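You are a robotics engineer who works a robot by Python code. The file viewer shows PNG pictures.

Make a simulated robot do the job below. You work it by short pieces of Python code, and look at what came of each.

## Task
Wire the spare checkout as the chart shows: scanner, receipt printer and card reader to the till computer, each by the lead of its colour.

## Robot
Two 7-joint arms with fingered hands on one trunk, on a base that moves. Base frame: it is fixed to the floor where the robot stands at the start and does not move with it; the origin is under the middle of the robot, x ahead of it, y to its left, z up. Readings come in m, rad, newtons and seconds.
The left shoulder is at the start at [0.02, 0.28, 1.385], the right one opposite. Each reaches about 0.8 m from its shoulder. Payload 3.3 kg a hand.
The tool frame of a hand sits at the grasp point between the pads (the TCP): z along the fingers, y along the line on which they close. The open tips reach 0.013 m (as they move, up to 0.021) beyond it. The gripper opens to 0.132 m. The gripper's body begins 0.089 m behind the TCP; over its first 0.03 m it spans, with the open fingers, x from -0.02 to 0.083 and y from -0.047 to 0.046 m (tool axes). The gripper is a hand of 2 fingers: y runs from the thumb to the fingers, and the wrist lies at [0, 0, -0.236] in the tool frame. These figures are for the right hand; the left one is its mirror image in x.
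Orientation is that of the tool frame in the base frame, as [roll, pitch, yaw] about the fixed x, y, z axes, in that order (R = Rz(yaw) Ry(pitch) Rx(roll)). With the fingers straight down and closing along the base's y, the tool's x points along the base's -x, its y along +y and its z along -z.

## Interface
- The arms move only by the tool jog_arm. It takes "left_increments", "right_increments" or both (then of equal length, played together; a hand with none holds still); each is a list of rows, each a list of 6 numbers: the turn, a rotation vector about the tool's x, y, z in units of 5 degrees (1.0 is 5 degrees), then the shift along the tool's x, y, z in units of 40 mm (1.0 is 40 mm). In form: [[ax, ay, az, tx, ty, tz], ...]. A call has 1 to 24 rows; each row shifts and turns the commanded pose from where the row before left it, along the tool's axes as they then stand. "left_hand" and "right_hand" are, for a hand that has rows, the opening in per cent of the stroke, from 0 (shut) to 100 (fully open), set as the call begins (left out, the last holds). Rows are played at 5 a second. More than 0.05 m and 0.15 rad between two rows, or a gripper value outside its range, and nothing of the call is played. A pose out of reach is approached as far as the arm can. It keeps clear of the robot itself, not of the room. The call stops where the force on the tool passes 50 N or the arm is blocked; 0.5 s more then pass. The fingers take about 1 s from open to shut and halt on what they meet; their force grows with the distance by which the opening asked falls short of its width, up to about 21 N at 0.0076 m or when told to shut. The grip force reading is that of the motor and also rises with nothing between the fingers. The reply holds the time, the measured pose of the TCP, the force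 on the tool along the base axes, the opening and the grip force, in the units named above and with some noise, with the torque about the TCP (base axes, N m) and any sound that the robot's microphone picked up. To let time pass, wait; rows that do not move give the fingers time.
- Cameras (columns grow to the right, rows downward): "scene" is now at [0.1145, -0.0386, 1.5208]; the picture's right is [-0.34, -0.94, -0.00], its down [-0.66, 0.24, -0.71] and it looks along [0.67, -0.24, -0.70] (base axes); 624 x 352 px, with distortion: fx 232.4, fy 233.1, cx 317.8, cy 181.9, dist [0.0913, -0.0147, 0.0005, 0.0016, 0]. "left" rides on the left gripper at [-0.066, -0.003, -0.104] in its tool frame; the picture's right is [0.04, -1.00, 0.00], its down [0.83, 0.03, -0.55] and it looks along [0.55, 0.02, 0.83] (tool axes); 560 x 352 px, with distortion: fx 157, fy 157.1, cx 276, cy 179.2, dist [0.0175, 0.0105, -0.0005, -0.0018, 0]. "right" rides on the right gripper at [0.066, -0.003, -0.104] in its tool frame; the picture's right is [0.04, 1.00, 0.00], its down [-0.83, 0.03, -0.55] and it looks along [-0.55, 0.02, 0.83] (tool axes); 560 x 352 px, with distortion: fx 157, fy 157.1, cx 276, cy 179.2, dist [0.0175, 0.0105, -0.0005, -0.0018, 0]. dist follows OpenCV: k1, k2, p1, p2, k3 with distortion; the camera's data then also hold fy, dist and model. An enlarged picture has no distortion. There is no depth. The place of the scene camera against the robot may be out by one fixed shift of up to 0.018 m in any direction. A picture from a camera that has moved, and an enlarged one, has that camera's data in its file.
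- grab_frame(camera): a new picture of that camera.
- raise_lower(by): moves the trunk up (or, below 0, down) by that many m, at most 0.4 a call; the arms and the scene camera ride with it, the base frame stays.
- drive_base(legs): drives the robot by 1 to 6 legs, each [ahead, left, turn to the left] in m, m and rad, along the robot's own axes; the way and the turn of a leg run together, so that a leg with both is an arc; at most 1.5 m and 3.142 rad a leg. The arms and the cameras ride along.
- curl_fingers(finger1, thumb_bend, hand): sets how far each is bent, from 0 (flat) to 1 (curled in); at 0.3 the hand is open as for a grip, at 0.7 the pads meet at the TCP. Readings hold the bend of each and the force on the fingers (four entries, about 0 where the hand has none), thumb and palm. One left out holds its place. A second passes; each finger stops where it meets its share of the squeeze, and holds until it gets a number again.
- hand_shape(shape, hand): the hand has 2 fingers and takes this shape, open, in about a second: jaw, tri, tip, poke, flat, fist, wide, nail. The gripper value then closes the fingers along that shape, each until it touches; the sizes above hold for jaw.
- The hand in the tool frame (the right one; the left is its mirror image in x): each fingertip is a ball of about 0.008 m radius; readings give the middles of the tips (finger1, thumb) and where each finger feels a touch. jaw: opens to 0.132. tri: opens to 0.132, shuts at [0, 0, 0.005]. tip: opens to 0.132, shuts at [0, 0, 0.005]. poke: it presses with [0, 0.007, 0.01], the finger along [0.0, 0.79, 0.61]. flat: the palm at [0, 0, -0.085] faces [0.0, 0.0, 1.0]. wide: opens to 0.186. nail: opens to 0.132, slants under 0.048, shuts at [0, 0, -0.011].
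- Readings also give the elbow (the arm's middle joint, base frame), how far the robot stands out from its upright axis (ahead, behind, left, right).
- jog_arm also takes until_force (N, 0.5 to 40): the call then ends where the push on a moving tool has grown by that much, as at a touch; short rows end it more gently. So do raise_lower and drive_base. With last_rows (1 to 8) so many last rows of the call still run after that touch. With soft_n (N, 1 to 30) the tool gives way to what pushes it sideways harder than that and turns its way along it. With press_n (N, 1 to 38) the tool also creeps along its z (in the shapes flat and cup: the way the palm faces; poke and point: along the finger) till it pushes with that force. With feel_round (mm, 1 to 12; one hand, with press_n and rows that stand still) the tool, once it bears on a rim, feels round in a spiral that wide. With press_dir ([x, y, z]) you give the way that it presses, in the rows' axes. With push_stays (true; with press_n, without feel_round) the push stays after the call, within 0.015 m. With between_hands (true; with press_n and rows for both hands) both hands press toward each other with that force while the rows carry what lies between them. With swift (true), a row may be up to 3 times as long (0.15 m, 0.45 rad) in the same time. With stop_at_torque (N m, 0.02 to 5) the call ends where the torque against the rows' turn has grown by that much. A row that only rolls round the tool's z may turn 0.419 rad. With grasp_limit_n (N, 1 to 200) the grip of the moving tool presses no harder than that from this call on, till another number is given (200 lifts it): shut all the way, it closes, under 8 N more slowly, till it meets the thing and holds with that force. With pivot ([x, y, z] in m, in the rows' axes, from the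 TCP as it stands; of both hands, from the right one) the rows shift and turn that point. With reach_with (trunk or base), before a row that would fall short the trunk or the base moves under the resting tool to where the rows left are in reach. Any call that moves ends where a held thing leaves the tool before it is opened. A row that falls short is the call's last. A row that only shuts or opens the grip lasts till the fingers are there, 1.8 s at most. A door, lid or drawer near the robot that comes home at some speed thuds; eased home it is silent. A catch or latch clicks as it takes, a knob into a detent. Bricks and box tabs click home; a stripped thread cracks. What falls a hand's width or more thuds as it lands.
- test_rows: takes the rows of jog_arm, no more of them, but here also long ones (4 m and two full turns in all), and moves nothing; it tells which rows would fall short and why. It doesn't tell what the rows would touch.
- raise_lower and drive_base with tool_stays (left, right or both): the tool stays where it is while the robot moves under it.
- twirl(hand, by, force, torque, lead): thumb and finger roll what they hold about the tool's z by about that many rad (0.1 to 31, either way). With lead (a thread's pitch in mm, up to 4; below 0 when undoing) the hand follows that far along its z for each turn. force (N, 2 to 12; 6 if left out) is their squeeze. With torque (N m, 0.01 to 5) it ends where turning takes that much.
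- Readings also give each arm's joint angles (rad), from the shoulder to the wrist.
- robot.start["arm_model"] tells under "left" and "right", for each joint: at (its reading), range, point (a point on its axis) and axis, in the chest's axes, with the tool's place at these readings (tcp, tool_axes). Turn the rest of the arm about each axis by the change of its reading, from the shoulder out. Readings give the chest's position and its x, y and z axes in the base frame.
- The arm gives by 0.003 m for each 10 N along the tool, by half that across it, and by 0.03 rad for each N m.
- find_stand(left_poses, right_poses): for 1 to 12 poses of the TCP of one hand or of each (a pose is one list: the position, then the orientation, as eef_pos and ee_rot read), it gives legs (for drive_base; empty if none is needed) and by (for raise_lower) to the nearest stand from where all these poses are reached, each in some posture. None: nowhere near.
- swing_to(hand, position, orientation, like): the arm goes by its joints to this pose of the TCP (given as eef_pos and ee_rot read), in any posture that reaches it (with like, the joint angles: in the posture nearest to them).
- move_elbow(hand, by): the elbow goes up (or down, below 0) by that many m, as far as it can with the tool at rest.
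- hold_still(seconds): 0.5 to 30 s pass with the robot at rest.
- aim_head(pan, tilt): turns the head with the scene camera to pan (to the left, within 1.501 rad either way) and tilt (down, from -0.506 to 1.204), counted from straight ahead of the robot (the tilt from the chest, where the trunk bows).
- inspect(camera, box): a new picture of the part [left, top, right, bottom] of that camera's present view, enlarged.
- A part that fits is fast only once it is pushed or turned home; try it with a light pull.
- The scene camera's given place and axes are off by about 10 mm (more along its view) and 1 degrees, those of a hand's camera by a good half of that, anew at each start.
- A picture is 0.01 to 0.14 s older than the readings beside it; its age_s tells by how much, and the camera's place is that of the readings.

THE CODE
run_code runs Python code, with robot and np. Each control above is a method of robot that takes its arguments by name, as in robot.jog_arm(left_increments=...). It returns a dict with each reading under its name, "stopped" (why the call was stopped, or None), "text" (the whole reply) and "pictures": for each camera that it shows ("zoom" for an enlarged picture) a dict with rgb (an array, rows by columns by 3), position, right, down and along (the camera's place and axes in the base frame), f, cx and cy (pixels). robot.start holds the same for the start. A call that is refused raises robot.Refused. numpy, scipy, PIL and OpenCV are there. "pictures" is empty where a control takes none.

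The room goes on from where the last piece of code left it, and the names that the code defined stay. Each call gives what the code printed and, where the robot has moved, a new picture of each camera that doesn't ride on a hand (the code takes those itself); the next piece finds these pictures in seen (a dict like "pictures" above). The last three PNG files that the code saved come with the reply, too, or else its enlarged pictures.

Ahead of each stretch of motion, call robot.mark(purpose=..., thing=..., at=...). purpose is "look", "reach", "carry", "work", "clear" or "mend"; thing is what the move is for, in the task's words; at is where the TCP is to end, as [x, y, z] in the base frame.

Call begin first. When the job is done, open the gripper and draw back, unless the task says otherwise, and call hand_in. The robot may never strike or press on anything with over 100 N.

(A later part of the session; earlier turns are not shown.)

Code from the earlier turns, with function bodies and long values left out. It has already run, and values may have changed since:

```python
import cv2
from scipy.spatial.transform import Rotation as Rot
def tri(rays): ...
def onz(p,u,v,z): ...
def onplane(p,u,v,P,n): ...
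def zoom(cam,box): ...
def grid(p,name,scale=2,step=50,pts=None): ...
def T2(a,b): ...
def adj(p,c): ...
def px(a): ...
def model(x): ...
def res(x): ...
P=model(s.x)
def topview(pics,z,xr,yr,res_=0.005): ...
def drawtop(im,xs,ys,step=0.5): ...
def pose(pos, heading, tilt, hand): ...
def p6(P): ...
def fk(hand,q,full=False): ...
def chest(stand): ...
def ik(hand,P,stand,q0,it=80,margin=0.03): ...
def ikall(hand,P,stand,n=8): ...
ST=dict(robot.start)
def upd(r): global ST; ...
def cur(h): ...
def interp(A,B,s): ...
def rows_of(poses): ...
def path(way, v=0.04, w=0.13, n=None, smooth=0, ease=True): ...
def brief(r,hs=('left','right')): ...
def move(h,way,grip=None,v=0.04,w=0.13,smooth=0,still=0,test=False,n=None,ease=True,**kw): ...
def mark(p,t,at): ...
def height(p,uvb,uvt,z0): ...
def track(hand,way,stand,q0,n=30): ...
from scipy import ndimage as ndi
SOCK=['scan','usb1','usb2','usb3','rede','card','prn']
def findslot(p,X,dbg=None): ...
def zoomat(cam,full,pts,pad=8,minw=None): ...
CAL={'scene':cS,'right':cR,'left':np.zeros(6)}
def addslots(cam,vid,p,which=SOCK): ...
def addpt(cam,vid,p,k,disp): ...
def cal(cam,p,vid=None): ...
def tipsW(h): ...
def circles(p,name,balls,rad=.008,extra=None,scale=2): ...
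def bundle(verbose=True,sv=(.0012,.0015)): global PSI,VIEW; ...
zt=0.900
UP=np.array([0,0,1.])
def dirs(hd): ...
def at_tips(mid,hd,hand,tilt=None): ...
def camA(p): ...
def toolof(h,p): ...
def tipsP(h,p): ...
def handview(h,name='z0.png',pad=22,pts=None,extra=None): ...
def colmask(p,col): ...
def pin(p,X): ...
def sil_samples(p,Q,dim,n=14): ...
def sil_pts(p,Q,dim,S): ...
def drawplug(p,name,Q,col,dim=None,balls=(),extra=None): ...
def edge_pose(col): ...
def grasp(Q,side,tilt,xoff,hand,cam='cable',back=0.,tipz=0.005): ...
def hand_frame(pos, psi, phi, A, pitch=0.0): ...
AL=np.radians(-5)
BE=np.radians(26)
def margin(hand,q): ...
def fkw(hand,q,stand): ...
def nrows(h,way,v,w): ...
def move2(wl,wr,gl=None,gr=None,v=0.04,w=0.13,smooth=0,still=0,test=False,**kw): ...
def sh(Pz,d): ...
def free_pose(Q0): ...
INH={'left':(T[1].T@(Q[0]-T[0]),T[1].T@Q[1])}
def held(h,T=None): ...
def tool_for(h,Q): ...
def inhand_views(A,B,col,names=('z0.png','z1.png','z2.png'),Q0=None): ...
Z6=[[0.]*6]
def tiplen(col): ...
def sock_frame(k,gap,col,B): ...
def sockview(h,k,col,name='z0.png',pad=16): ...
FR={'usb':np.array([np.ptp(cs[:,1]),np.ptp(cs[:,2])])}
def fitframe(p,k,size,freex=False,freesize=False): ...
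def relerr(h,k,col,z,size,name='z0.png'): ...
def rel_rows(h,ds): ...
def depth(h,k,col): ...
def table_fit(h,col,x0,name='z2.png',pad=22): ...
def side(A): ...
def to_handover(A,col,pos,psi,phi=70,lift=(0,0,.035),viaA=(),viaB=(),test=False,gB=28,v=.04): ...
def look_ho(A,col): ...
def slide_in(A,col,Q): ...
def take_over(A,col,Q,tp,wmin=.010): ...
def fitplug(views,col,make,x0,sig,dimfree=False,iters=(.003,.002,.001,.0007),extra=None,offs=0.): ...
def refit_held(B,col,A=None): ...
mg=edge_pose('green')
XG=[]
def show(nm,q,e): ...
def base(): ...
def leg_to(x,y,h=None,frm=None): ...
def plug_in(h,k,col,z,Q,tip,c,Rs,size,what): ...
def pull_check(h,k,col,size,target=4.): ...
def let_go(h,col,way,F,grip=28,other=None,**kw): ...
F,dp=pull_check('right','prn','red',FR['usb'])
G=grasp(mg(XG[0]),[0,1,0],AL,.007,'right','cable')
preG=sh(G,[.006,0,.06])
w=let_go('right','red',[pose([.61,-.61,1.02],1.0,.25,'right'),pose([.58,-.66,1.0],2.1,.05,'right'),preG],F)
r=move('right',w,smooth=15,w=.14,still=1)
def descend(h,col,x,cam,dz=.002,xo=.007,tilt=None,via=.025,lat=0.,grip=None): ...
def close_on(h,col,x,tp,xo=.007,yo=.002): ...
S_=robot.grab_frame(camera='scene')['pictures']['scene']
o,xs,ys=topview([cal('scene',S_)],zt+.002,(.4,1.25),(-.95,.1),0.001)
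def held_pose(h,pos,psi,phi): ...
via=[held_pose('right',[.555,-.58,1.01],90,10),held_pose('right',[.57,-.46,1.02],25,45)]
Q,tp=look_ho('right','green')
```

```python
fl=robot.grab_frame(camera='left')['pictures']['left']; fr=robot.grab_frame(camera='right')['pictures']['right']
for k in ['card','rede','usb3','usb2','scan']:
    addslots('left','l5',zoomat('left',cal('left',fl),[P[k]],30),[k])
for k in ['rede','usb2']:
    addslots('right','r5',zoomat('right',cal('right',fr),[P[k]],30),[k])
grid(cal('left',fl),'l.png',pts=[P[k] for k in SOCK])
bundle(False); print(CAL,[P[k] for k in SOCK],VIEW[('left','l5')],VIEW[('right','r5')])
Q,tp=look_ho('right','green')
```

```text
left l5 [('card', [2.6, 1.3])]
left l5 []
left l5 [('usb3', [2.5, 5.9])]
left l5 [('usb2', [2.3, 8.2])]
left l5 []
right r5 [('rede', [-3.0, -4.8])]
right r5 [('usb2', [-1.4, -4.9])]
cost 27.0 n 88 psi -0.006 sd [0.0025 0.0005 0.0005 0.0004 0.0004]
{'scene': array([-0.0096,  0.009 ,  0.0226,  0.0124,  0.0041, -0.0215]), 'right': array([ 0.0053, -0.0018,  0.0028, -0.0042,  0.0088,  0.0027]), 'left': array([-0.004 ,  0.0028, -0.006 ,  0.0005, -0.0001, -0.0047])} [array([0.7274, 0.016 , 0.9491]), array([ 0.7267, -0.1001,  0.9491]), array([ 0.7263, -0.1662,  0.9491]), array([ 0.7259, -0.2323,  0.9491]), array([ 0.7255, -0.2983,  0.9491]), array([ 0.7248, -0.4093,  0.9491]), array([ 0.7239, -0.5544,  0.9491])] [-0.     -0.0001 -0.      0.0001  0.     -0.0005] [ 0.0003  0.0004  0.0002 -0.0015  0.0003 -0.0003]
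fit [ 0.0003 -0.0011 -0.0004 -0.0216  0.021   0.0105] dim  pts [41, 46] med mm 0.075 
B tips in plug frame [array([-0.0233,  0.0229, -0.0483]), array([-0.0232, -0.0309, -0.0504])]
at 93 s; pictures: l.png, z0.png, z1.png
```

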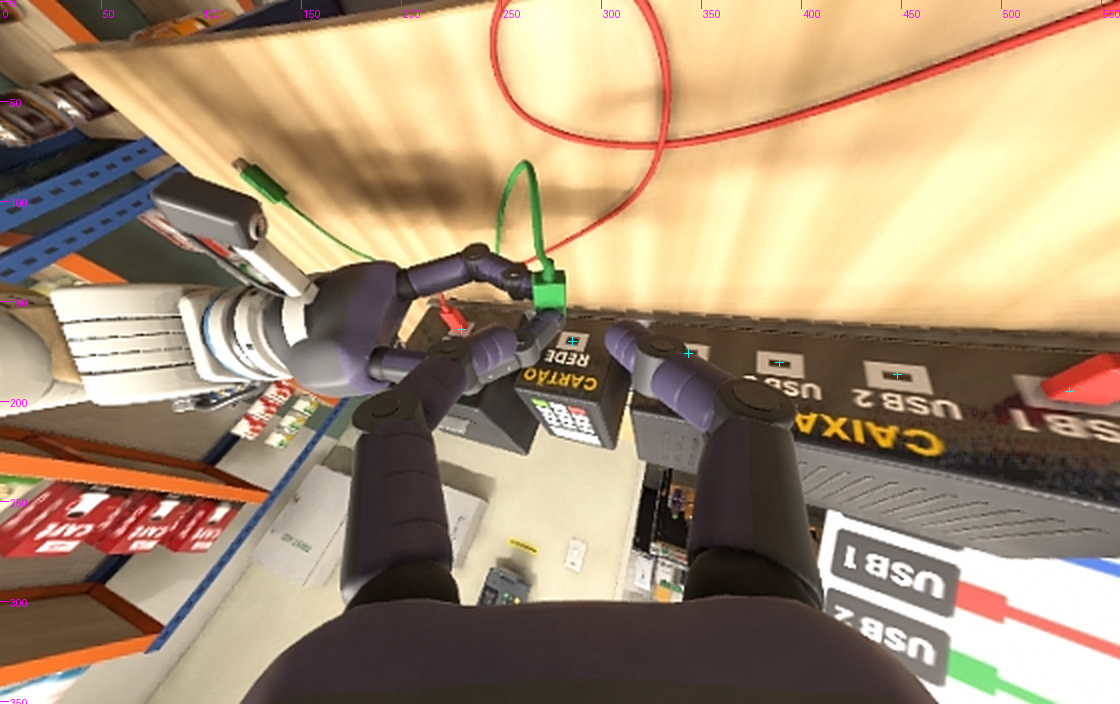

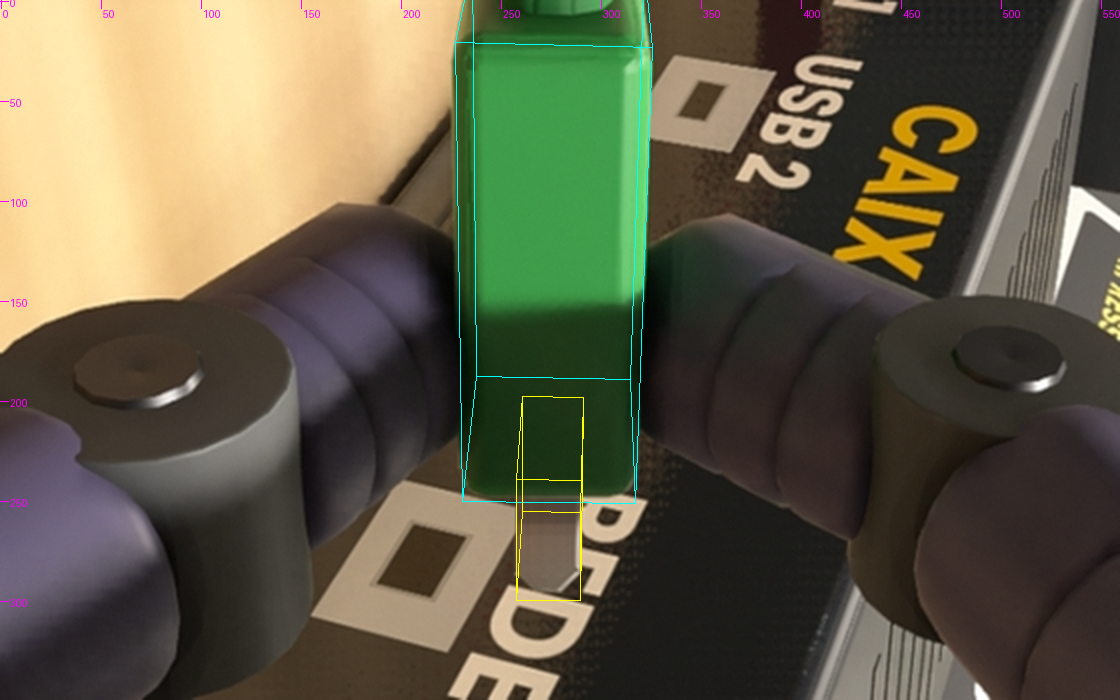

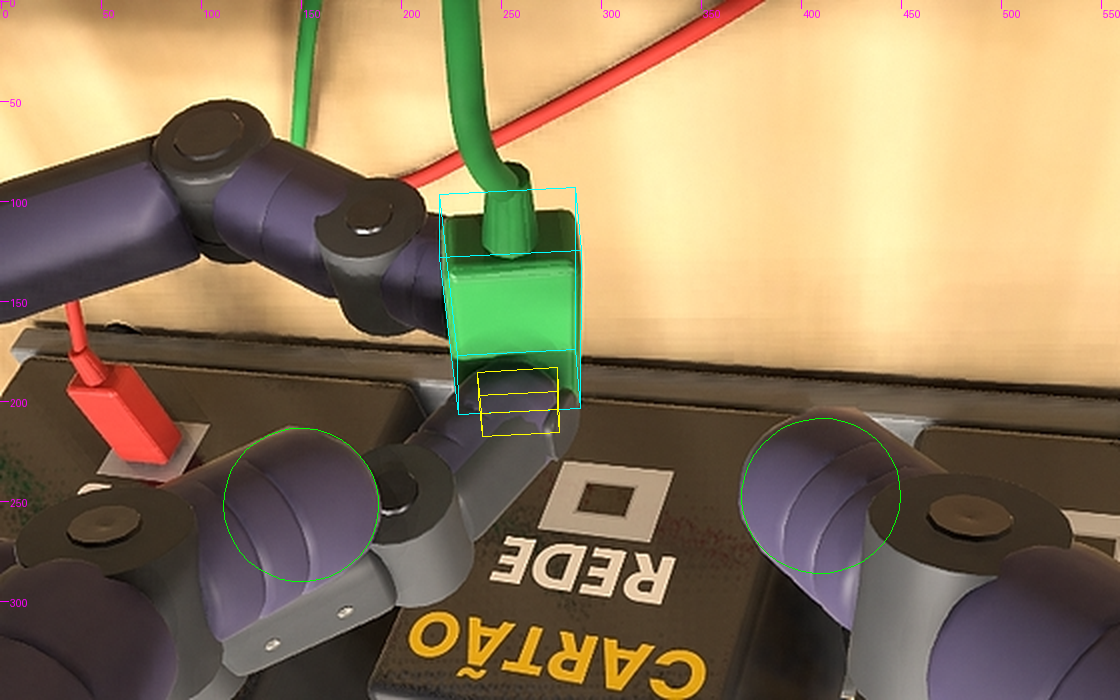

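```python
def look_ho(A,col):
    B='right' if A=='left' else 'left'
    _,za=handview(A,None,pad=36); Q0=held(A,toolof(A,za)); _,zb=handview(B,None,pad=24,pts=[Q0[0]-Q0[1][:,0]*.02])
    m=free_pose(Q0); x,_=fitplug([cal(B,zb),cal(A,za)],col,m,np.zeros(6),[.003]*3+[.015]*3,offs=.0015,iters=(.005,.004,.002,.001,.0007)); Q=m(x)
    drawplug(cal(A,za),'z0.png',Q,col,balls=tipsP(B,zb)); drawplug(cal(B,zb),'z1.png',Q,col,balls=tipsP(B,zb))
    tp=[Q[1].T@(a-Q[0]) for a in tipsP(B,zb)]; print('B tips in plug frame',tp)
    T=toolof(B,zb); Tc=cur(B)   # express the plug relative to the reading that the next rows start from
    Qc=(Tc[0]+Tc[1]@T[1].T@(Q[0]-T[0]),Tc[1]@T[1].T@Q[1])
    return Qc,np.mean(tp,0)
Q,tp=look_ho('right','green')
Q,tp=slide_in('right','green',Q)
```

```text
fit [-0.0037 -0.0012  0.0015 -0.0242  0.0131  0.0069] dim  pts [41, 44] med mm 0.117 [-0.0033  0.0012 -0.002 ]
B tips in plug frame [array([-0.0196,  0.023 , -0.0499]), array([-0.0194, -0.0308, -0.0522])]
t 94.5 stopped None base [0.1878, -0.3639, -0.002] chest z 1.3057
left pos [0.5834, -0.3678, 1.0106] rot [2.726, -0.429, -0.08] F [0.7, 0.2, 0.9] w 0.0372 gf 0.1 
   q [1.85, 0.162, -2.077, 1.972, -0.656, -0.372, 1.534] elbow [0.4948, -0.0642, 1.3685]
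  NOTE ['right_touch: [[0.0003, 0.006, 0.0044], [-0.0003, -0.0063, 0.0034]]', "left joints allow a turn about the tool's z of: [4.712, -1.571]"]
[ 0.5835 -0.3682  1.0107]
fit [ 0.0041  0.0016  0.0004 -0.0153 -0.0053  0.0049] dim  pts [60, 10] med mm 0.072 [-0.0007  0.0003  0.0004]
B tips in plug frame [array([-0.0123,  0.027 ,  0.0036]), array([-0.0121, -0.0268,  0.0033])]
at 95 s; pictures: scene, z0.png, z1.png
```

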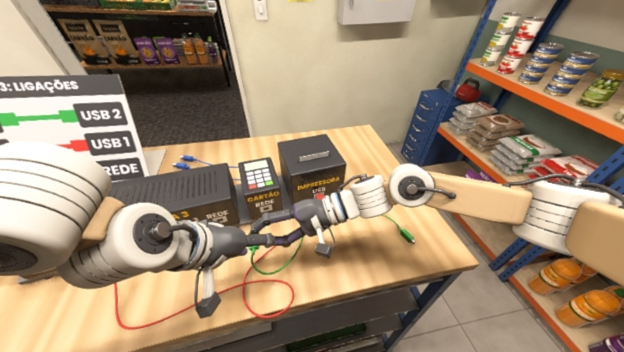

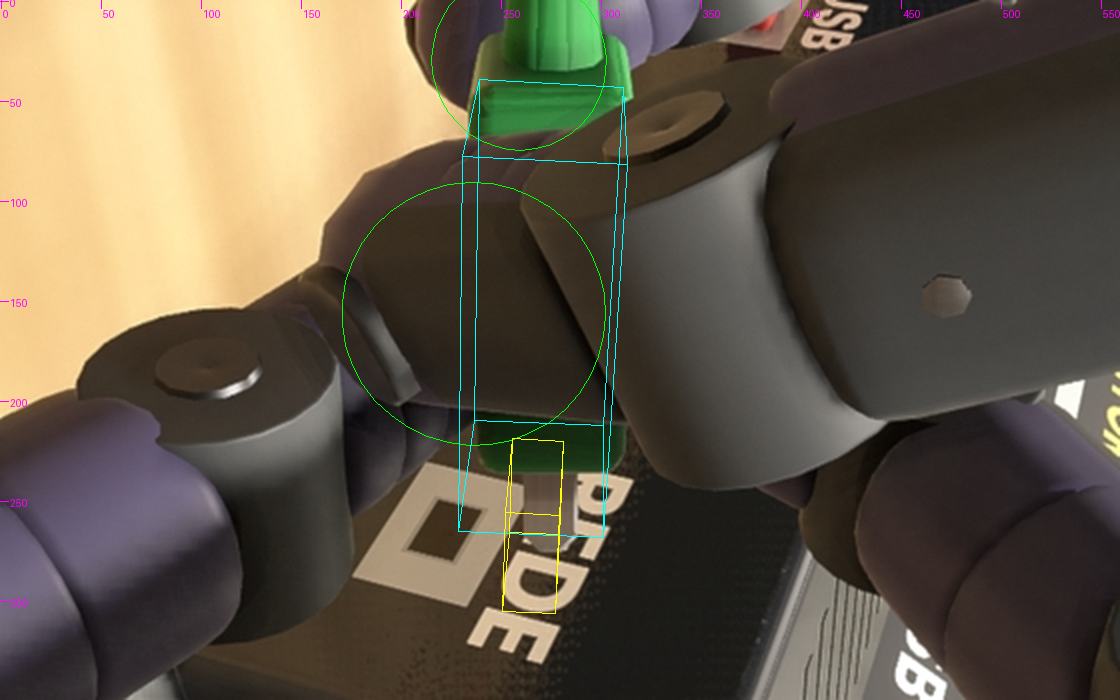

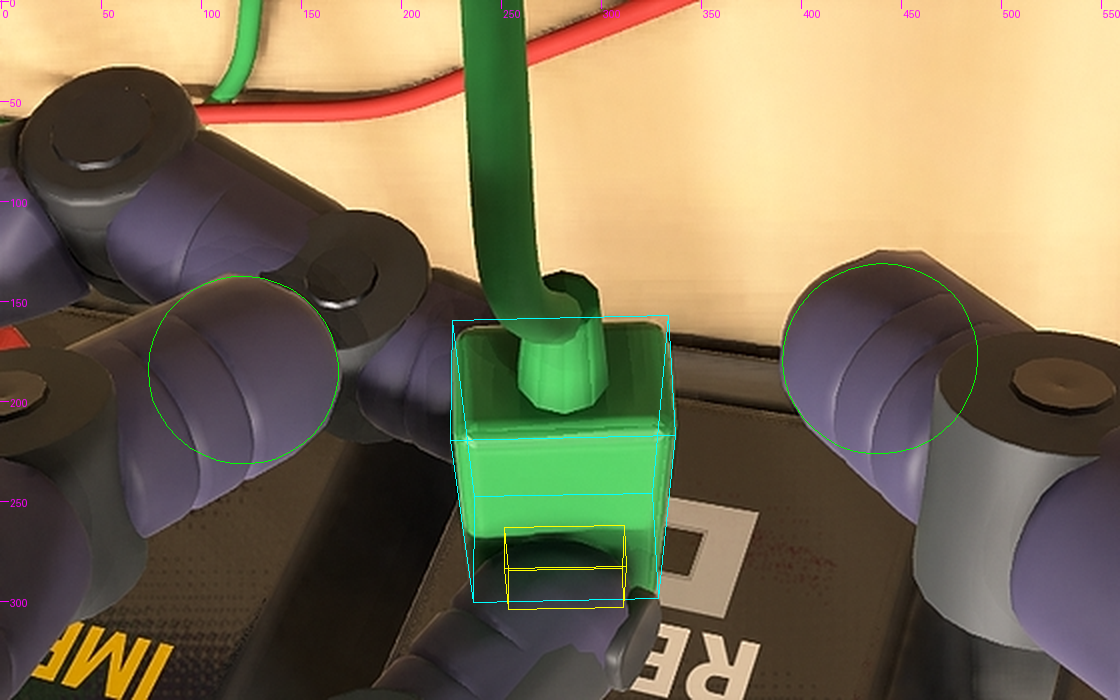

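```python
d=Q[1]@np.array([.0038,0,-.0048]); mark('reach','green plug',cur('left')[0]+d)
r=upd(robot.jog_arm(left_increments=rel_rows('left',[d/2]*2)+Z6)); brief(r,['left'])
def colmask(p,col):
    im=np.asarray(p['rgb']).astype(float); im=cv2.GaussianBlur(im,(0,0),.7); R_,G_,B_=im[...,0],im[...,1],im[...,2]
    if col=='red': m=((R_-G_)/(R_+10)>.27)&((G_-B_)<.5*(R_-G_))&(R_>50)
    elif col=='green': m=((G_-R_)/(G_+10)>.06)&((G_-B_)/(G_+10)>.12)
    else: m=((B_-R_)/(B_+10)>.25)&(B_>45)&(G_>R_)
    return ndi.binary_closing(ndi.binary_opening(m,iterations=1),iterations=2)
def look_ho(A,col):
    B='right' if A=='left' else 'left'
    _,za=handview(A,None,pad=36); Q0=held(A,toolof(A,za)); _,zb=handview(B,None,pad=24,pts=[Q0[0]-Q0[1][:,0]*.02])
    m=free_pose(Q0); pb=cal(B,zb)
    # only the place across B's line of sight is taken from the picture; the rest comes from A's grip
    v=Q0[0]-pb['position']; v/=np.linalg.norm(v); a=Q0[1][:,1]-v*(v@Q0[1][:,1]); a/=np.linalg.norm(a); b=np.cross(v,a)
    m=lambda x:(Q0[0]+a*x[0]+b*x[1]+v*x[2],Q0[1]@Rot.from_rotvec(x[3:]).as_matrix())
    x,_=fitplug([pb],col,m,np.zeros(6),[.003,.003,.0002,.01,.002,.015],iters=(.004,.002,.001,.0007)); Q=m(x)
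    drawplug(cal(A,za),'z0.png',Q,col,balls=tipsP(B,zb)); drawplug(pb,'z1.png',Q,col,balls=tipsP(B,zb))
    tp=[Q[1].T@(a_-Q[0]) for a_ in tipsP(B,zb)]; print('B tips in plug frame',tp,'by readings only',Q0[1].T@(np.mean(tipsP(B,zb),0)-Q0[0]))
    T=toolof(B,zb); Tc=cur(B)
    return (Tc[0]+Tc[1]@T[1].T@(Q[0]-T[0]),Tc[1]@T[1].T@Q[1]),np.mean(tp,0)
Q,tp=look_ho('right','green')
```

```text
t 95.3 stopped None base [0.1878, -0.3639, -0.002] chest z 1.3057
left pos [0.5884, -0.3682, 1.0144] rot [2.726, -0.431, -0.078] F [-0.9, -0.9, -0.6] w 0.0372 gf 0.1 
   q [1.857, 0.168, -2.072, 1.958, -0.656, -0.353, 1.525] elbow [0.4956, -0.0629, 1.3741]
  NOTE ['right_touch: [[0.0004, 0.0063, 0.0057], [0.0, -0.0054, 0.004]]', "left joints allow a turn about the tool's z of: [4.712, -1.571]"]
fit [ 0.0014 -0.0019  0.0002 -0.0004 -0.0001  0.0145] dim  pts [58] med mm 0.155 
B tips in plug frame [array([-0.0045,  0.0271,  0.0005]), array([-0.005 , -0.0267,  0.001 ])] by readings only [-0.0035  0.0016 -0.0007]
at 95 s; pictures: scene, z0.png, z1.png
```

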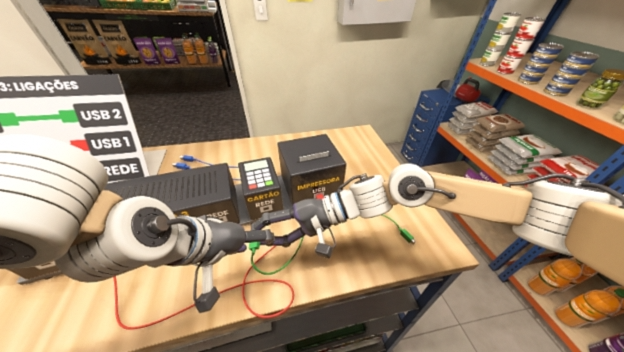

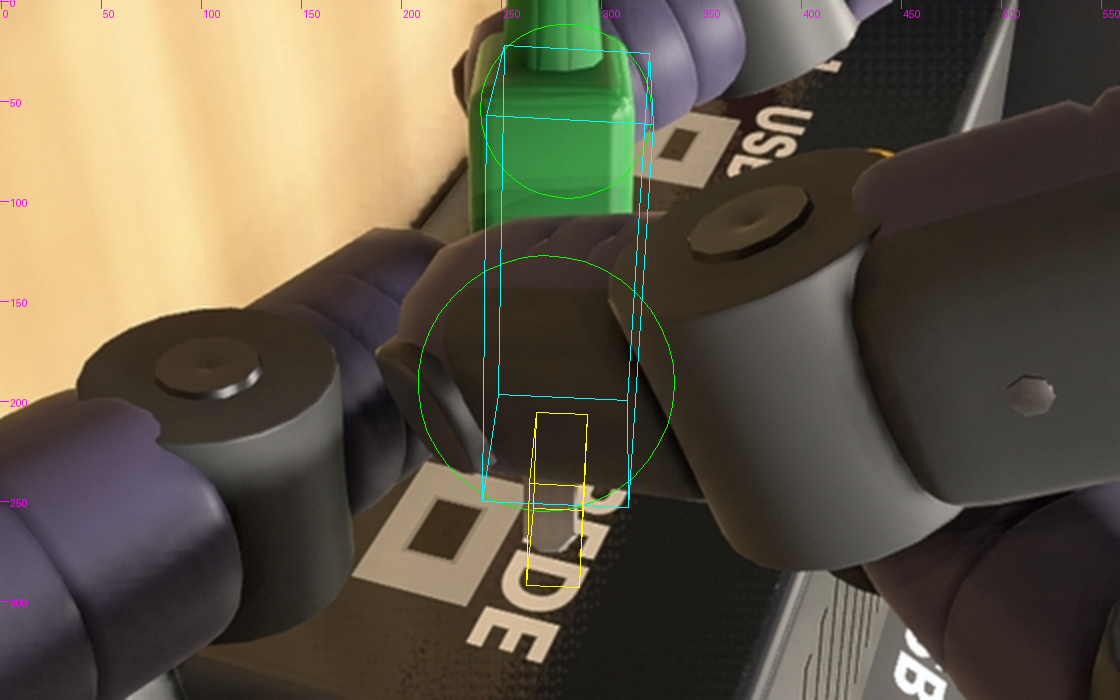

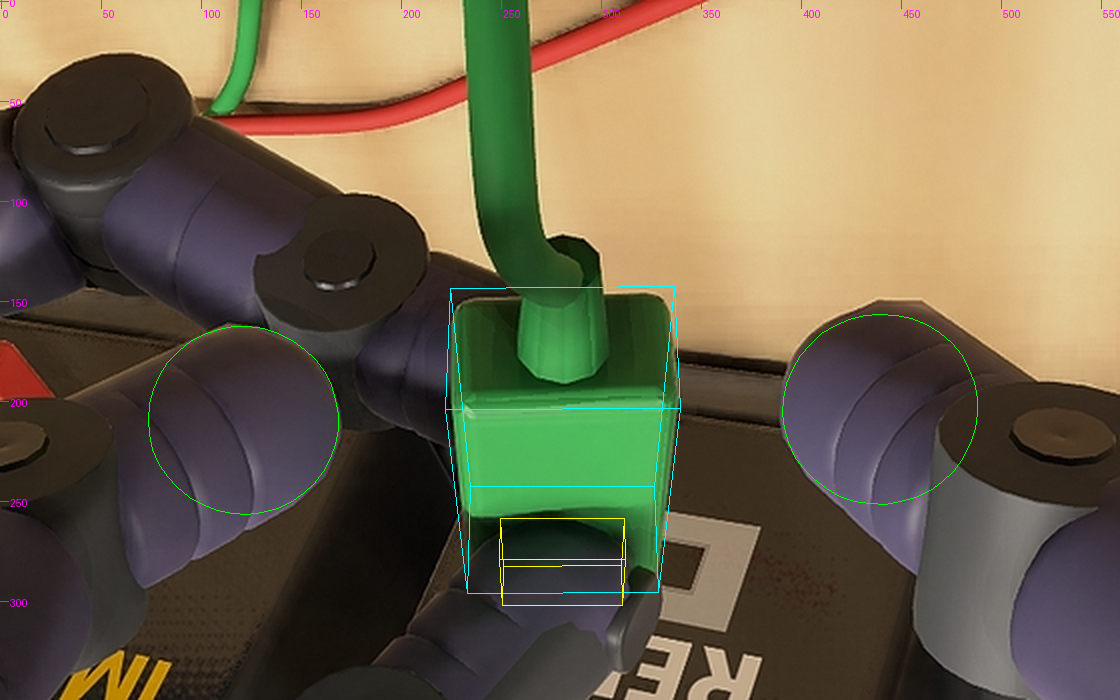

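```python
take_over('right','green',Q,np.array([-.0055,0,0.]))
```

```text
t 96.8 stopped None base [0.1878, -0.3639, -0.002] chest z 1.3057
left pos [0.5884, -0.3682, 1.014] rot [2.726, -0.431, -0.078] F [1.0, 1.0, 0.5] w 0.0137 gf 20.8 
   q [1.857, 0.168, -2.072, 1.958, -0.656, -0.353, 1.525] elbow [0.4956, -0.0629, 1.3741]
  NOTE ['left_mean force: [-0.21, -0.08, -0.06]', 'left_touch: [[-0.0004, 0.009, 0.0047], [0.0, -0.0087, 0.0042]]', 'right_mean force: [-0.04, -0.15, -0.08]', 'right_touch: [[0.0002, 0.0061, 0.0047], [-0.0004, -0.0061, 0.0043]]', "left joints allow a turn about the tool's z of: [4.712, -1.571]"]
[18.2, 0.0, 0.1, 0.1, 18.8, 0.0] [[0.0006, 0.014, 0.0052], [0.0007, -0.0141, 0.0038]]
t 99.4 stopped None base [0.1878, -0.3639, -0.002] chest z 1.3057
left pos [0.5883, -0.3683, 1.0141] rot [2.726, -0.428, -0.079] F [0.6, 0.2, -0.5] w 0.0136 gf 21.1 
   q [1.857, 0.169, -2.072, 1.96, -0.656, -0.353, 1.524] elbow [0.4956, -0.0629, 1.3741]
right pos [0.6027, -0.4472, 1.0378] rot [1.919, -0.015, 2.977] F [-0.5, -0.3, 1.0] w 0.0282 gf 0.0 
   q [0.878, 0.831, -1.126, 1.737, -0.593, 0.344, 0.899] elbow [0.3792, -0.8427, 1.1769]
  NOTE ['left_touch: [[0.0005, 0.0092, 0.0051], [-0.0001, -0.0098, 0.0035]]', "right joints allow a turn about the tool's z of: [2.269, -4.189]"]
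fit [ 0.0017  0.0002  0.0007 -0.0154  0.023   0.0033] dim  pts [70, 43] med mm 0.069 [ 0.0023 -0.0014  0.    ]
(array([0.0062, 0.0002, 0.0071]), array([[ 0.9029,  0.0038, -0.4299],
       [ 0.0031,  0.9999,  0.0154],
       [ 0.4299, -0.0153,  0.9027]])) tips [array([-0.0058,  0.0138,  0.0009]), array([-0.0064, -0.0143, -0.0008])]
at 99 s; pictures: scene, z0.png, z1.png
```

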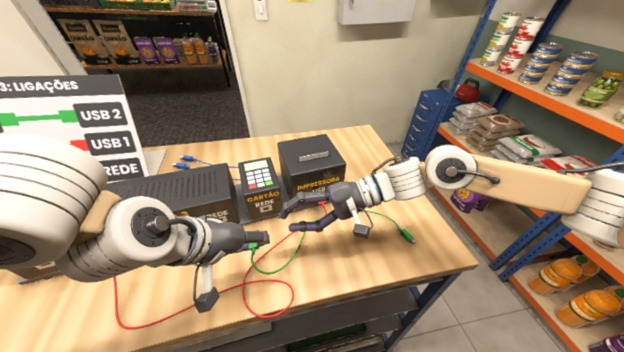

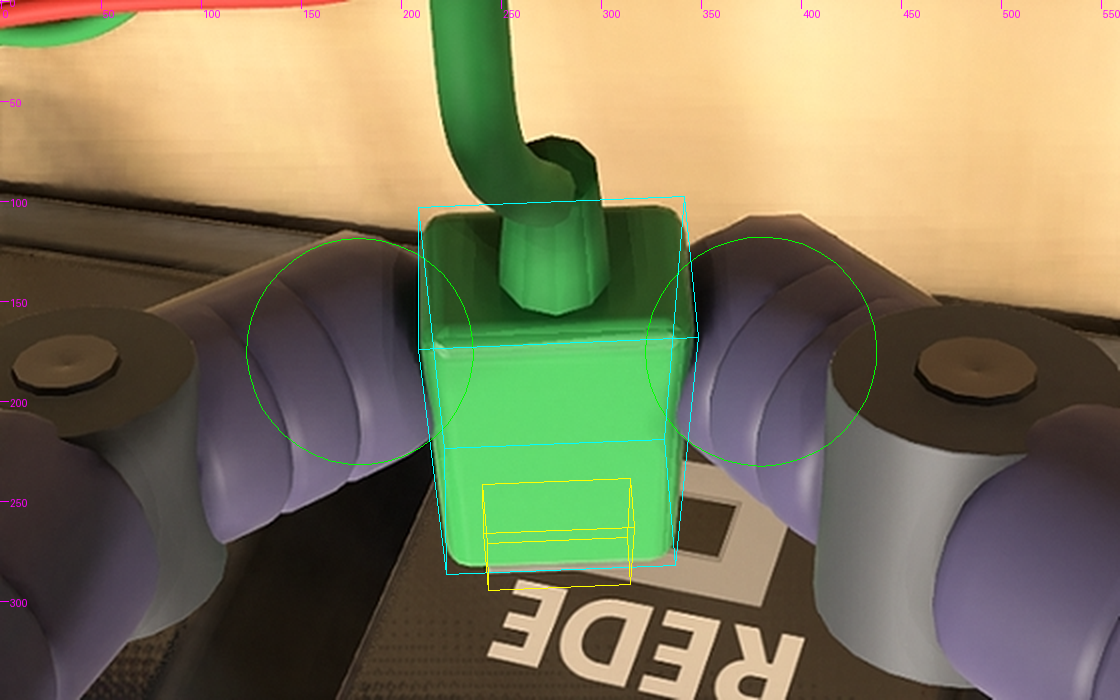

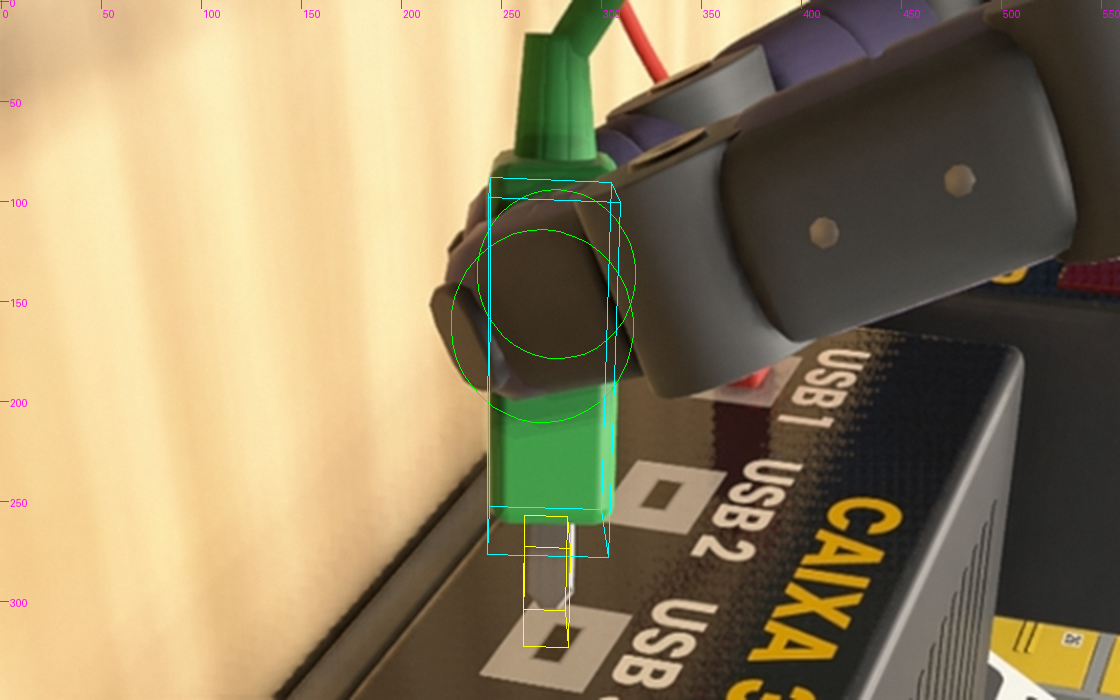

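```python
S_=robot.grab_frame(camera='scene')['pictures']['scene']; grid(zoom('scene',[230,165,430,295]),'z1.png')
fr=robot.grab_frame(camera='right')['pictures']['right']; grid(fr,'r.png')
```

```text
at 99 s; pictures: z1.png, r.png
```

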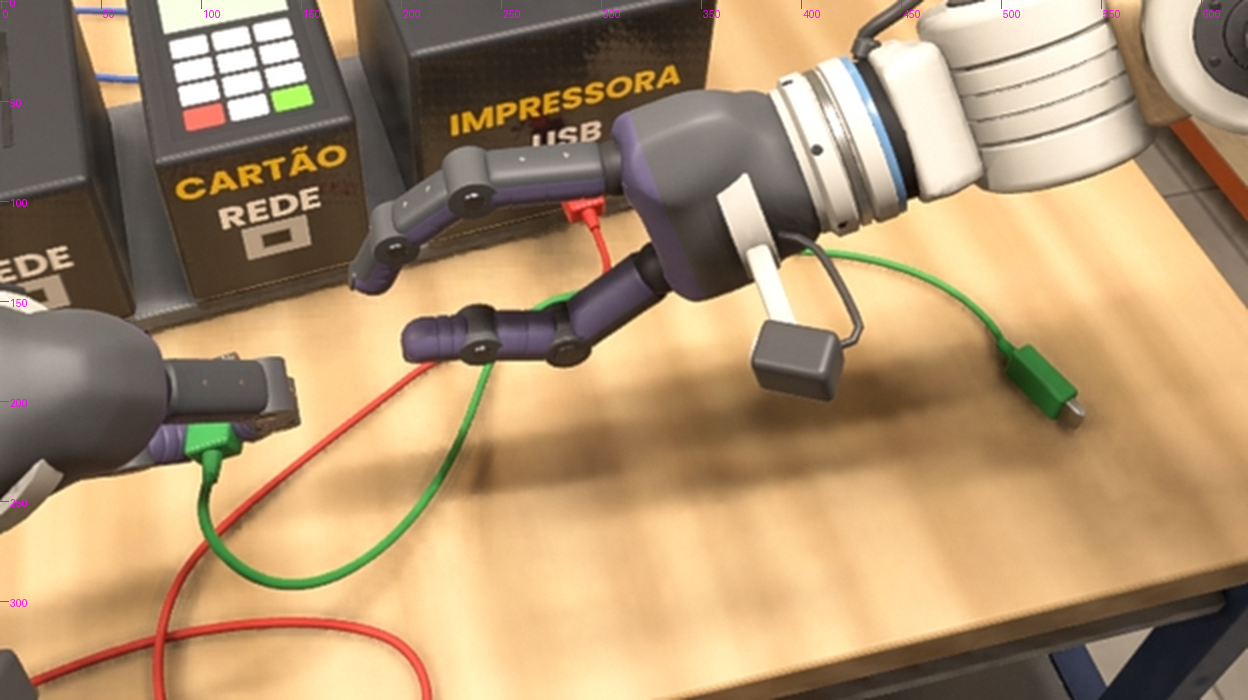

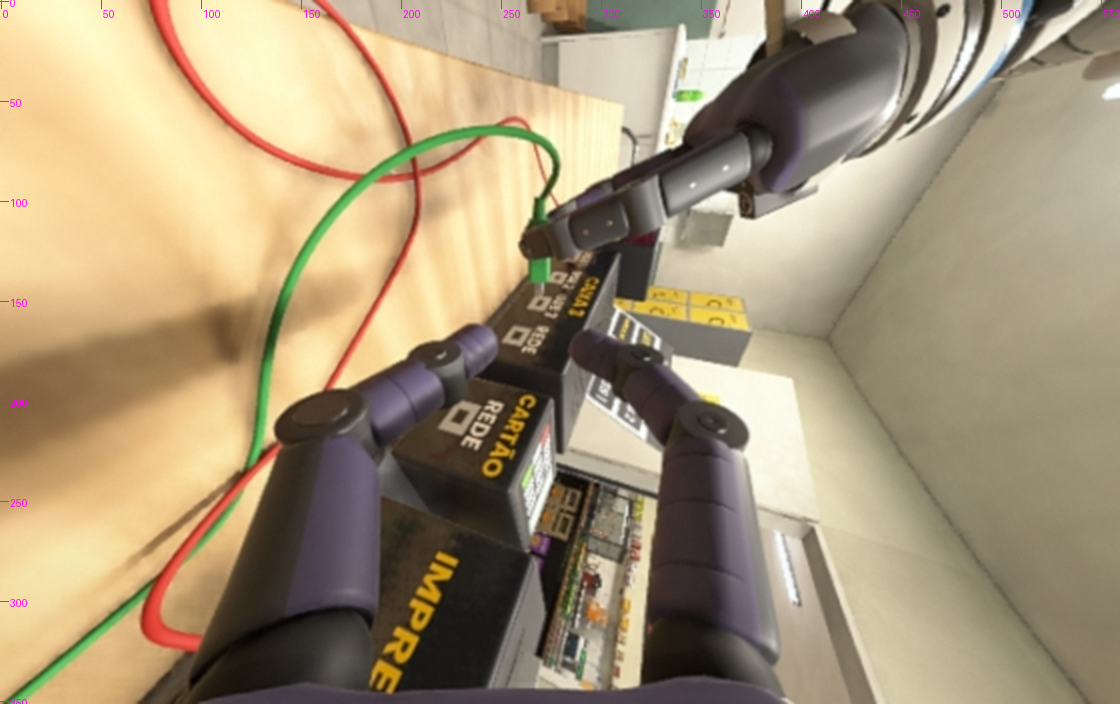

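```python
pre=tool_for('left',sock_frame('usb2',.008,'green','left'))
w=[sh(interp(cur('left'),pre,.7),[-.015,0,.008]),pre]
move('left',w,test=True,smooth=20)
mark('carry','green plug to USB 2',pre[0])
r=move('left',w,v=.03,smooth=20,still=2); brief(r,['left']); print(pre[0])
fullL,z=sockview('left','usb2','green'); Q,tip,c,Rs,Rq=relerr('left','usb2','green',z,FR['usb'])
fitframe(cal('left',z),'usb2',FR['usb'],freex=True)
grid(zoom('scene',[230,165,430,295]),'z1.png')
```

```text
7 rows: every row is in reach
left fingertips at the last pose, as now bent (base frame): [[0.685, -0.179, 0.949], [0.684, -0.151, 0.95]]
t 101.7 stopped None base [0.1878, -0.3639, -0.002] chest z 1.3014
left pos [0.685, -0.1641, 0.9533] rot [-3.127, -0.446, -0.003] F [-0.9, -0.2, -0.4] w 0.0136 gf 20.8 
   q [1.775, 0.339, -2.187, 1.7, -0.916, -0.325, 1.333] elbow [0.4884, -0.0134, 1.3428]
  NOTE ['left_mean force: [0.61, 0.23, -0.51]', 'left_touch: [[-0.0004, 0.0088, 0.005], [0.0001, -0.0094, 0.0037]]', 'right_mean force: [-0.2, 0.36, -0.4]', "left joints allow a turn about the tool's z of: [4.363, -1.92]"]
[ 0.6838 -0.1658  0.9528]
fit [ 0.0007  0.0001  0.0002 -0.0016  0.0026 -0.0012] dim  pts [74] med mm 0.061 
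frame usb2 [ 0.     -0.0008  0.0001 -0.0039  0.0303  0.0226] n 80 med 0.026
tip rel. slot mm [-6.4336  0.9187  0.9602] roll,pitch,yaw deg [ 0.2144 -0.3347  0.4659]
frame usb2 [ 0.002  -0.0008 -0.0007 -0.0043  0.0307  0.0226] n 80 med 0.021
at 102 s; pictures: scene, z0.png, z1.png
```

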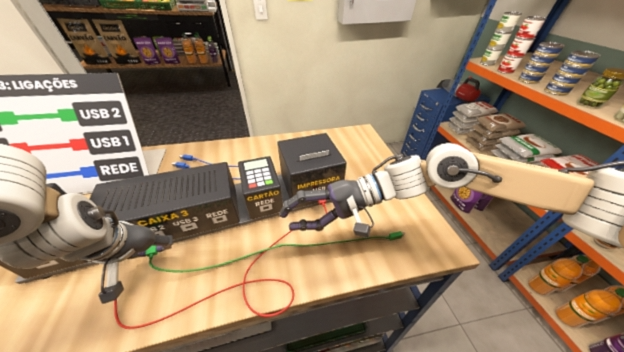

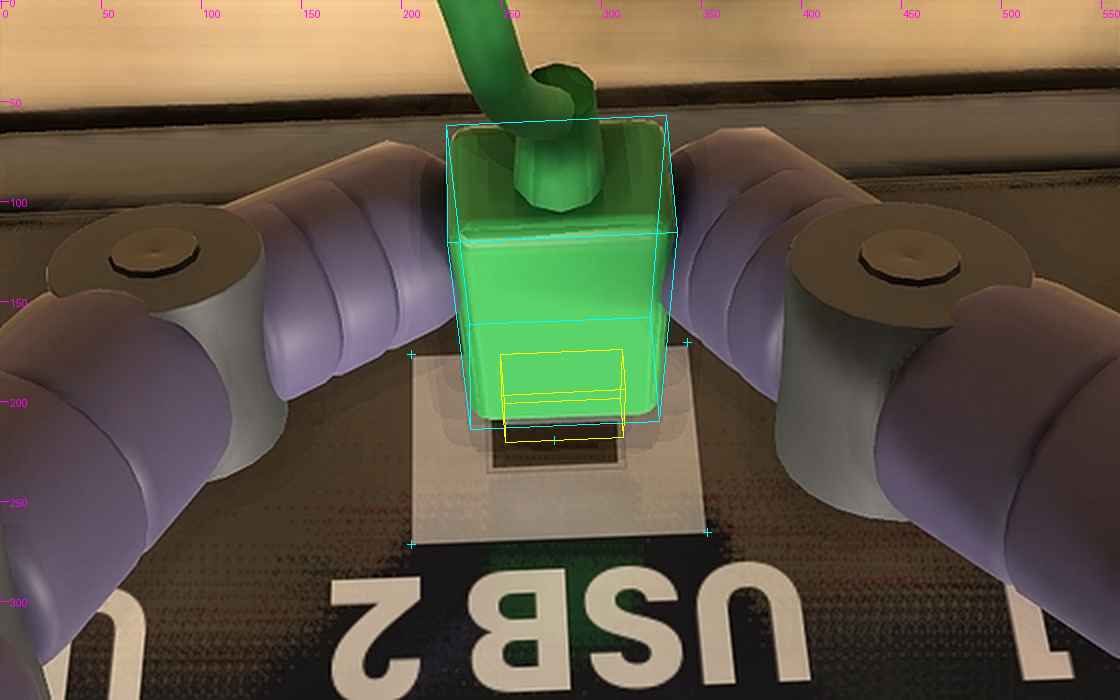

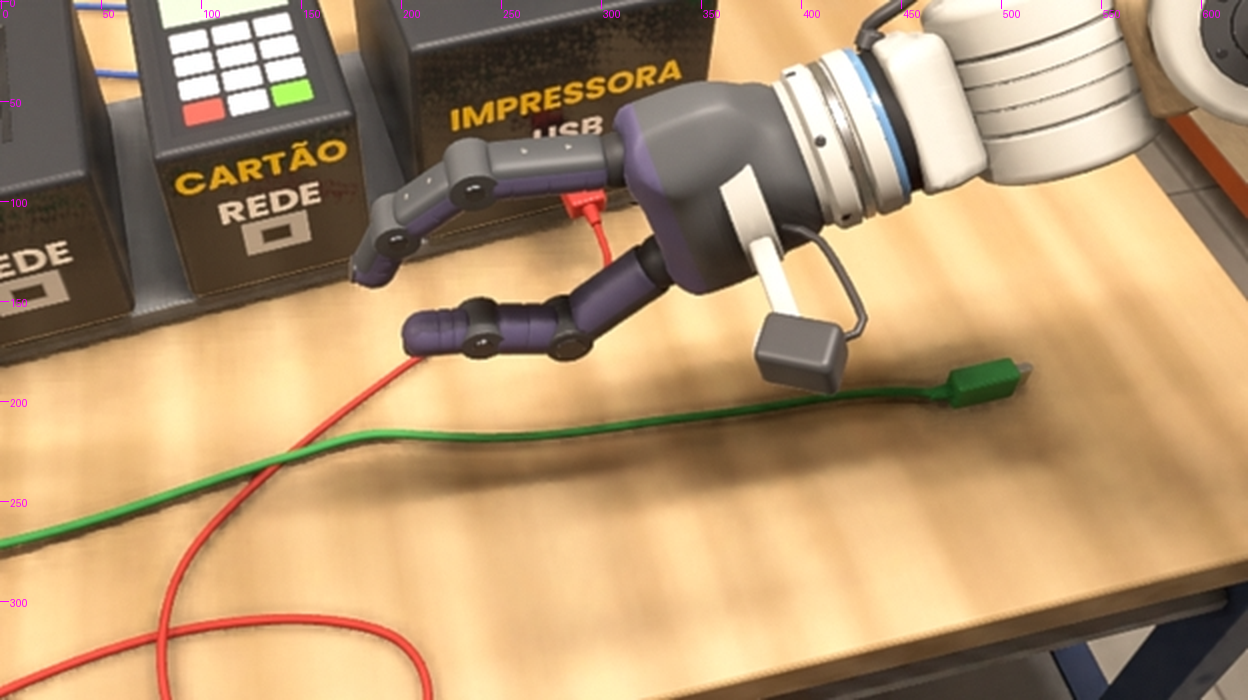

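```python
ok=plug_in('left','usb2','green',z,Q,tip,c,Rs,FR['usb'],'green plug into USB 2')
fullL,z=sockview('left','usb2','green'); Q,tip,c,Rs,Rq=relerr('left','usb2','green',z,FR['usb'])
S_=robot.grab_frame(camera='scene')['pictures']['scene']; a=onz(cal('scene',S_),396,236,zt+.009); print(a)
zg2=zoomat('scene',cal('scene',S_),[a],30); x,_=fitplug([cal('scene',zg2)],'green',mg,[a[0],a[1],-1.65],[.02,.02,.3],iters=(.008,.005,.003,.0015,.001)); XG[1]=x; drawplug(cal('scene',zg2),'z1.png',mg(x),'green')
```

```text
t 103.6 stopped None base [0.1877, -0.3639, -0.002] chest z 1.3009
left pos [0.6958, -0.1652, 0.9541] rot [-3.122, -0.446, -0.004] F [-5.2, -0.1, 0.0] w 0.0136 gf 20.4 
   q [1.763, 0.321, -2.183, 1.628, -0.904, -0.29, 1.292] elbow [0.4947, -0.015, 1.3407]
  NOTE ['left_touch: [[-0.0002, 0.0082, 0.0053], [0.0002, -0.0099, 0.004]]', "left joints allow a turn about the tool's z of: [4.363, -1.92]"]
depth mm 4.372847641067094
t 105.8 stopped None base [0.1877, -0.3639, -0.002] chest z 1.3009
left pos [0.7024, -0.1667, 0.9522] rot [-3.121, -0.435, -0.008] F [-21.1, 2.2, 2.1] w 0.0139 gf 21.0 
   q [1.751, 0.307, -2.183, 1.557, -0.894, -0.248, 1.246] elbow [0.4944, -0.0188, 1.3325]
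  NOTE ['left_touch: [[0.0004, 0.0088, 0.0042], [-0.0002, -0.0095, 0.0048]]', "left joints allow a turn about the tool's z of: [4.363, -2.094]", 'heard: snap']
depth mm 10.98173777330548
fit [-0.0015 -0.      0.0004  0.0035  0.0035  0.0012] dim  pts [60] med mm 0.074 
frame usb2 [ 0.     -0.0001  0.0019 -0.0024  0.0304  0.0226] n 57 med 0.027
tip rel. slot mm [12.7241 -0.3032 -2.3224] roll,pitch,yaw deg [0.4854 0.052  0.1433]
[ 0.5617 -0.7048  0.909 ]
fit [ 0.565  -0.7031 -1.6439] dim  pts [69] med mm 0.086
at 106 s; pictures: scene, z0.png, z1.png
```

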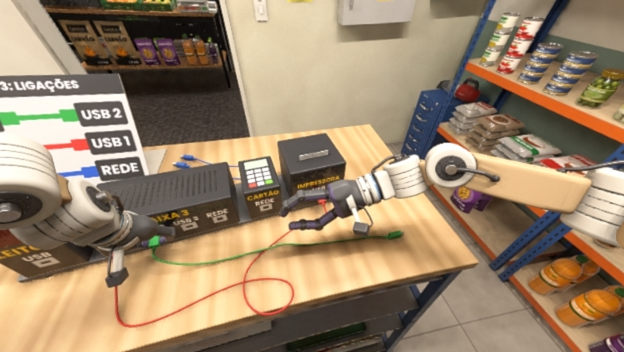

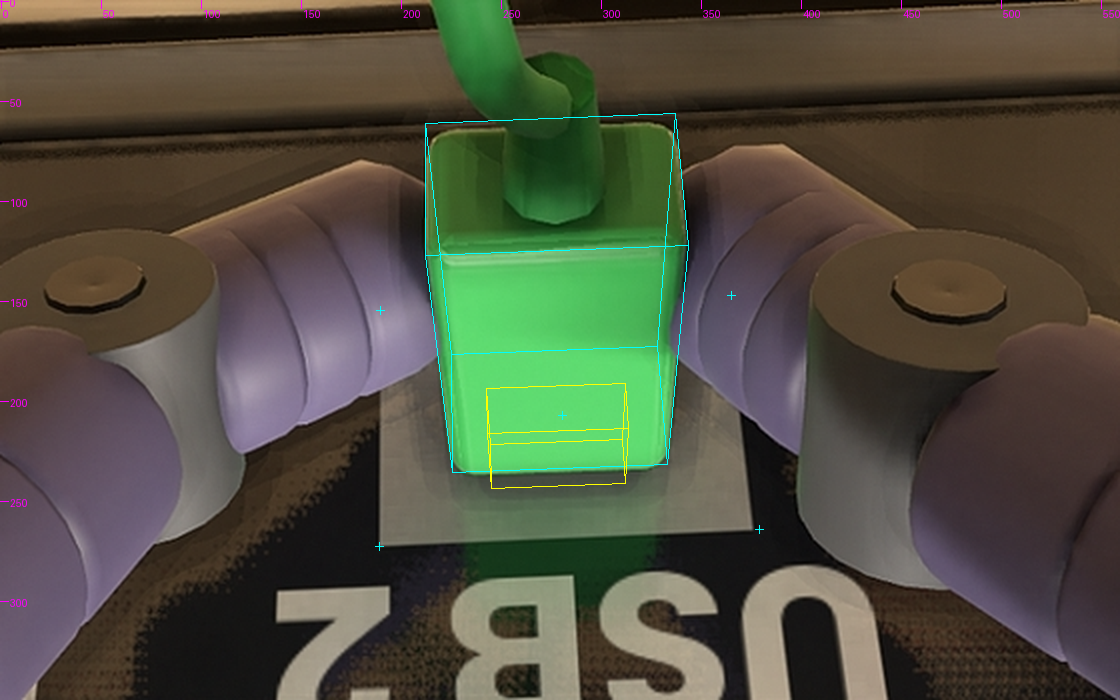

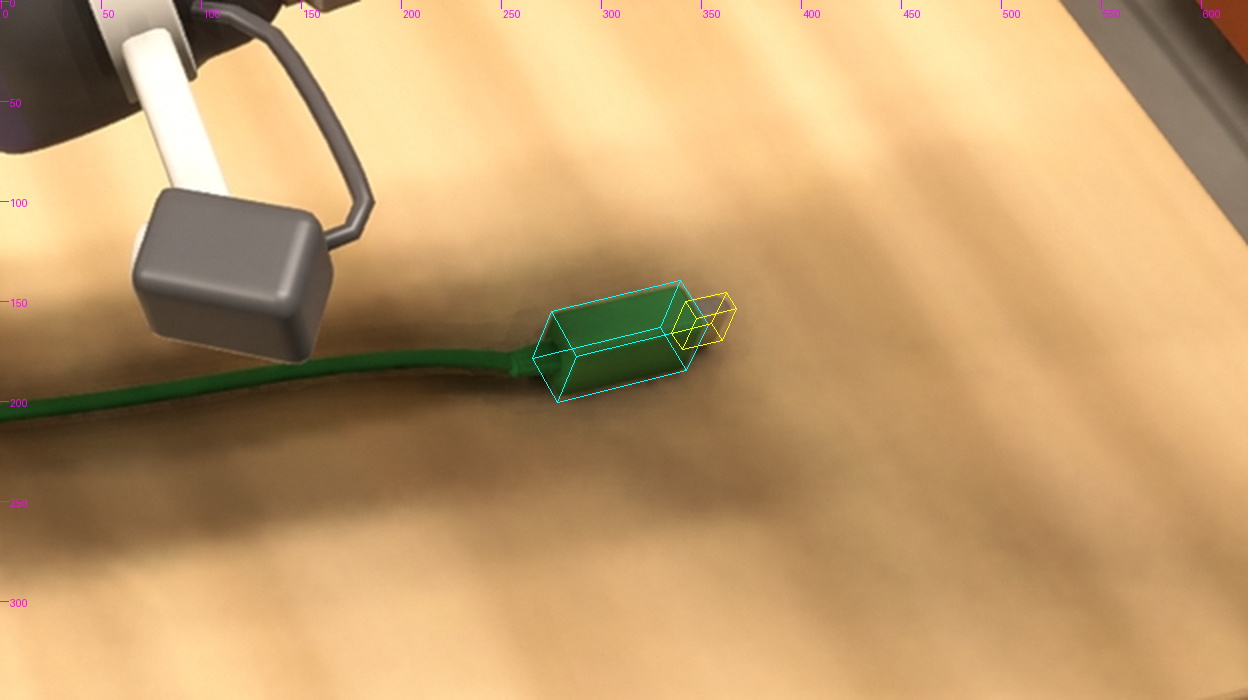

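```python
F,dp=pull_check('left','usb2','green',FR['usb'],target=5.5); print(F,dp)
assert F>2 and dp>.007
G=grasp(mg(XG[1]),[0,1,0],AL,.007,'right','tip'); preG=sh(G,[0,-.008,.06])
waitL=pose([.60,-.24,1.07],np.radians(-25),BE,'left')
wl=let_go('left','green',[waitL],F); wr=[sh(interp(cur('right'),preG,.5),[0,0,.025]),preG]
move2(wl,wr,test=True,smooth=15)
mark('reach','green plug',preG[0])
r=move2(wl,wr,gr=21,smooth=15,still=1); brief(r)
XG[1]=table_fit('right','green',XG[1],'z1.png',pad=30)
```

```text
t 107.9 stopped None base [0.1879, -0.3639, -0.002] chest z 1.3014
left pos [0.702, -0.165, 0.9529] rot [-3.125, -0.451, -0.004] F [5.9, -0.3, 1.1] w 0.014 gf 21.1 
   q [1.758, 0.325, -2.176, 1.618, -0.904, -0.297, 1.279] elbow [0.4924, -0.0157, 1.3351]
  NOTE ['left_mean force: [5.47, 0.39, 0.73]', 'left_touch: [[-0.0005, 0.0096, 0.0049], [0.0001, -0.0089, 0.0039]]', 'right_mean force: [0.01, -0.27, 0.51]', "left joints allow a turn about the tool's z of: [4.363, -1.92]"]
fit [0.0001 0.     0.0004 0.0032 0.0019 0.0029] dim  pts [62] med mm 0.049 
frame usb2 [ 0.     -0.0004  0.     -0.0032  0.0303  0.0226] n 55 med 0.022
tip rel. slot mm [11.0127 -0.1295 -0.3678] roll,pitch,yaw deg [ 0.3945 -0.7685  0.3569]
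5.467558952569127 0.011012733251342005
16 rows: every row is in reach
left fingertips at the last pose, as now bent (base frame): [[0.591, -0.263, 1.065], [0.613, -0.217, 1.065]]
right fingertips at the last pose, as now bent (base frame): [[0.543, -0.716, 0.967], [0.587, -0.719, 0.967]]
t 112.5 stopped None base [0.1878, -0.3639, -0.002] chest z 1.3031
left pos [0.5989, -0.2402, 1.0692] rot [-3.14, -0.452, -0.44] F [-0.3, -0.6, 0.1] w 0.0375 gf 0.0 
   q [2.063, 0.393, -1.99, 2.143, -1.018, -0.18, 1.281] elbow [0.4652, -0.0003, 1.4243]
right pos [0.5649, -0.7177, 0.9733] rot [3.137, 0.09, -1.645] F [0.1, -0.6, -0.5] w 0.0282 gf 0.1 
   q [1.747, 0.925, -1.929, 1.787, -1.262, 0.106, -0.646] elbow [0.4012, -0.8644, 1.3255]
  NOTE ["left joints allow a turn about the tool's z of: [4.363, -1.745]", "right joints allow a turn about the tool's z of: [3.665, -2.443]"]
fit [ 0.5658 -0.7034 -1.6604] dim  pts [58] med mm 0.109
at 113 s; pictures: scene, z0.png, z1.png
```

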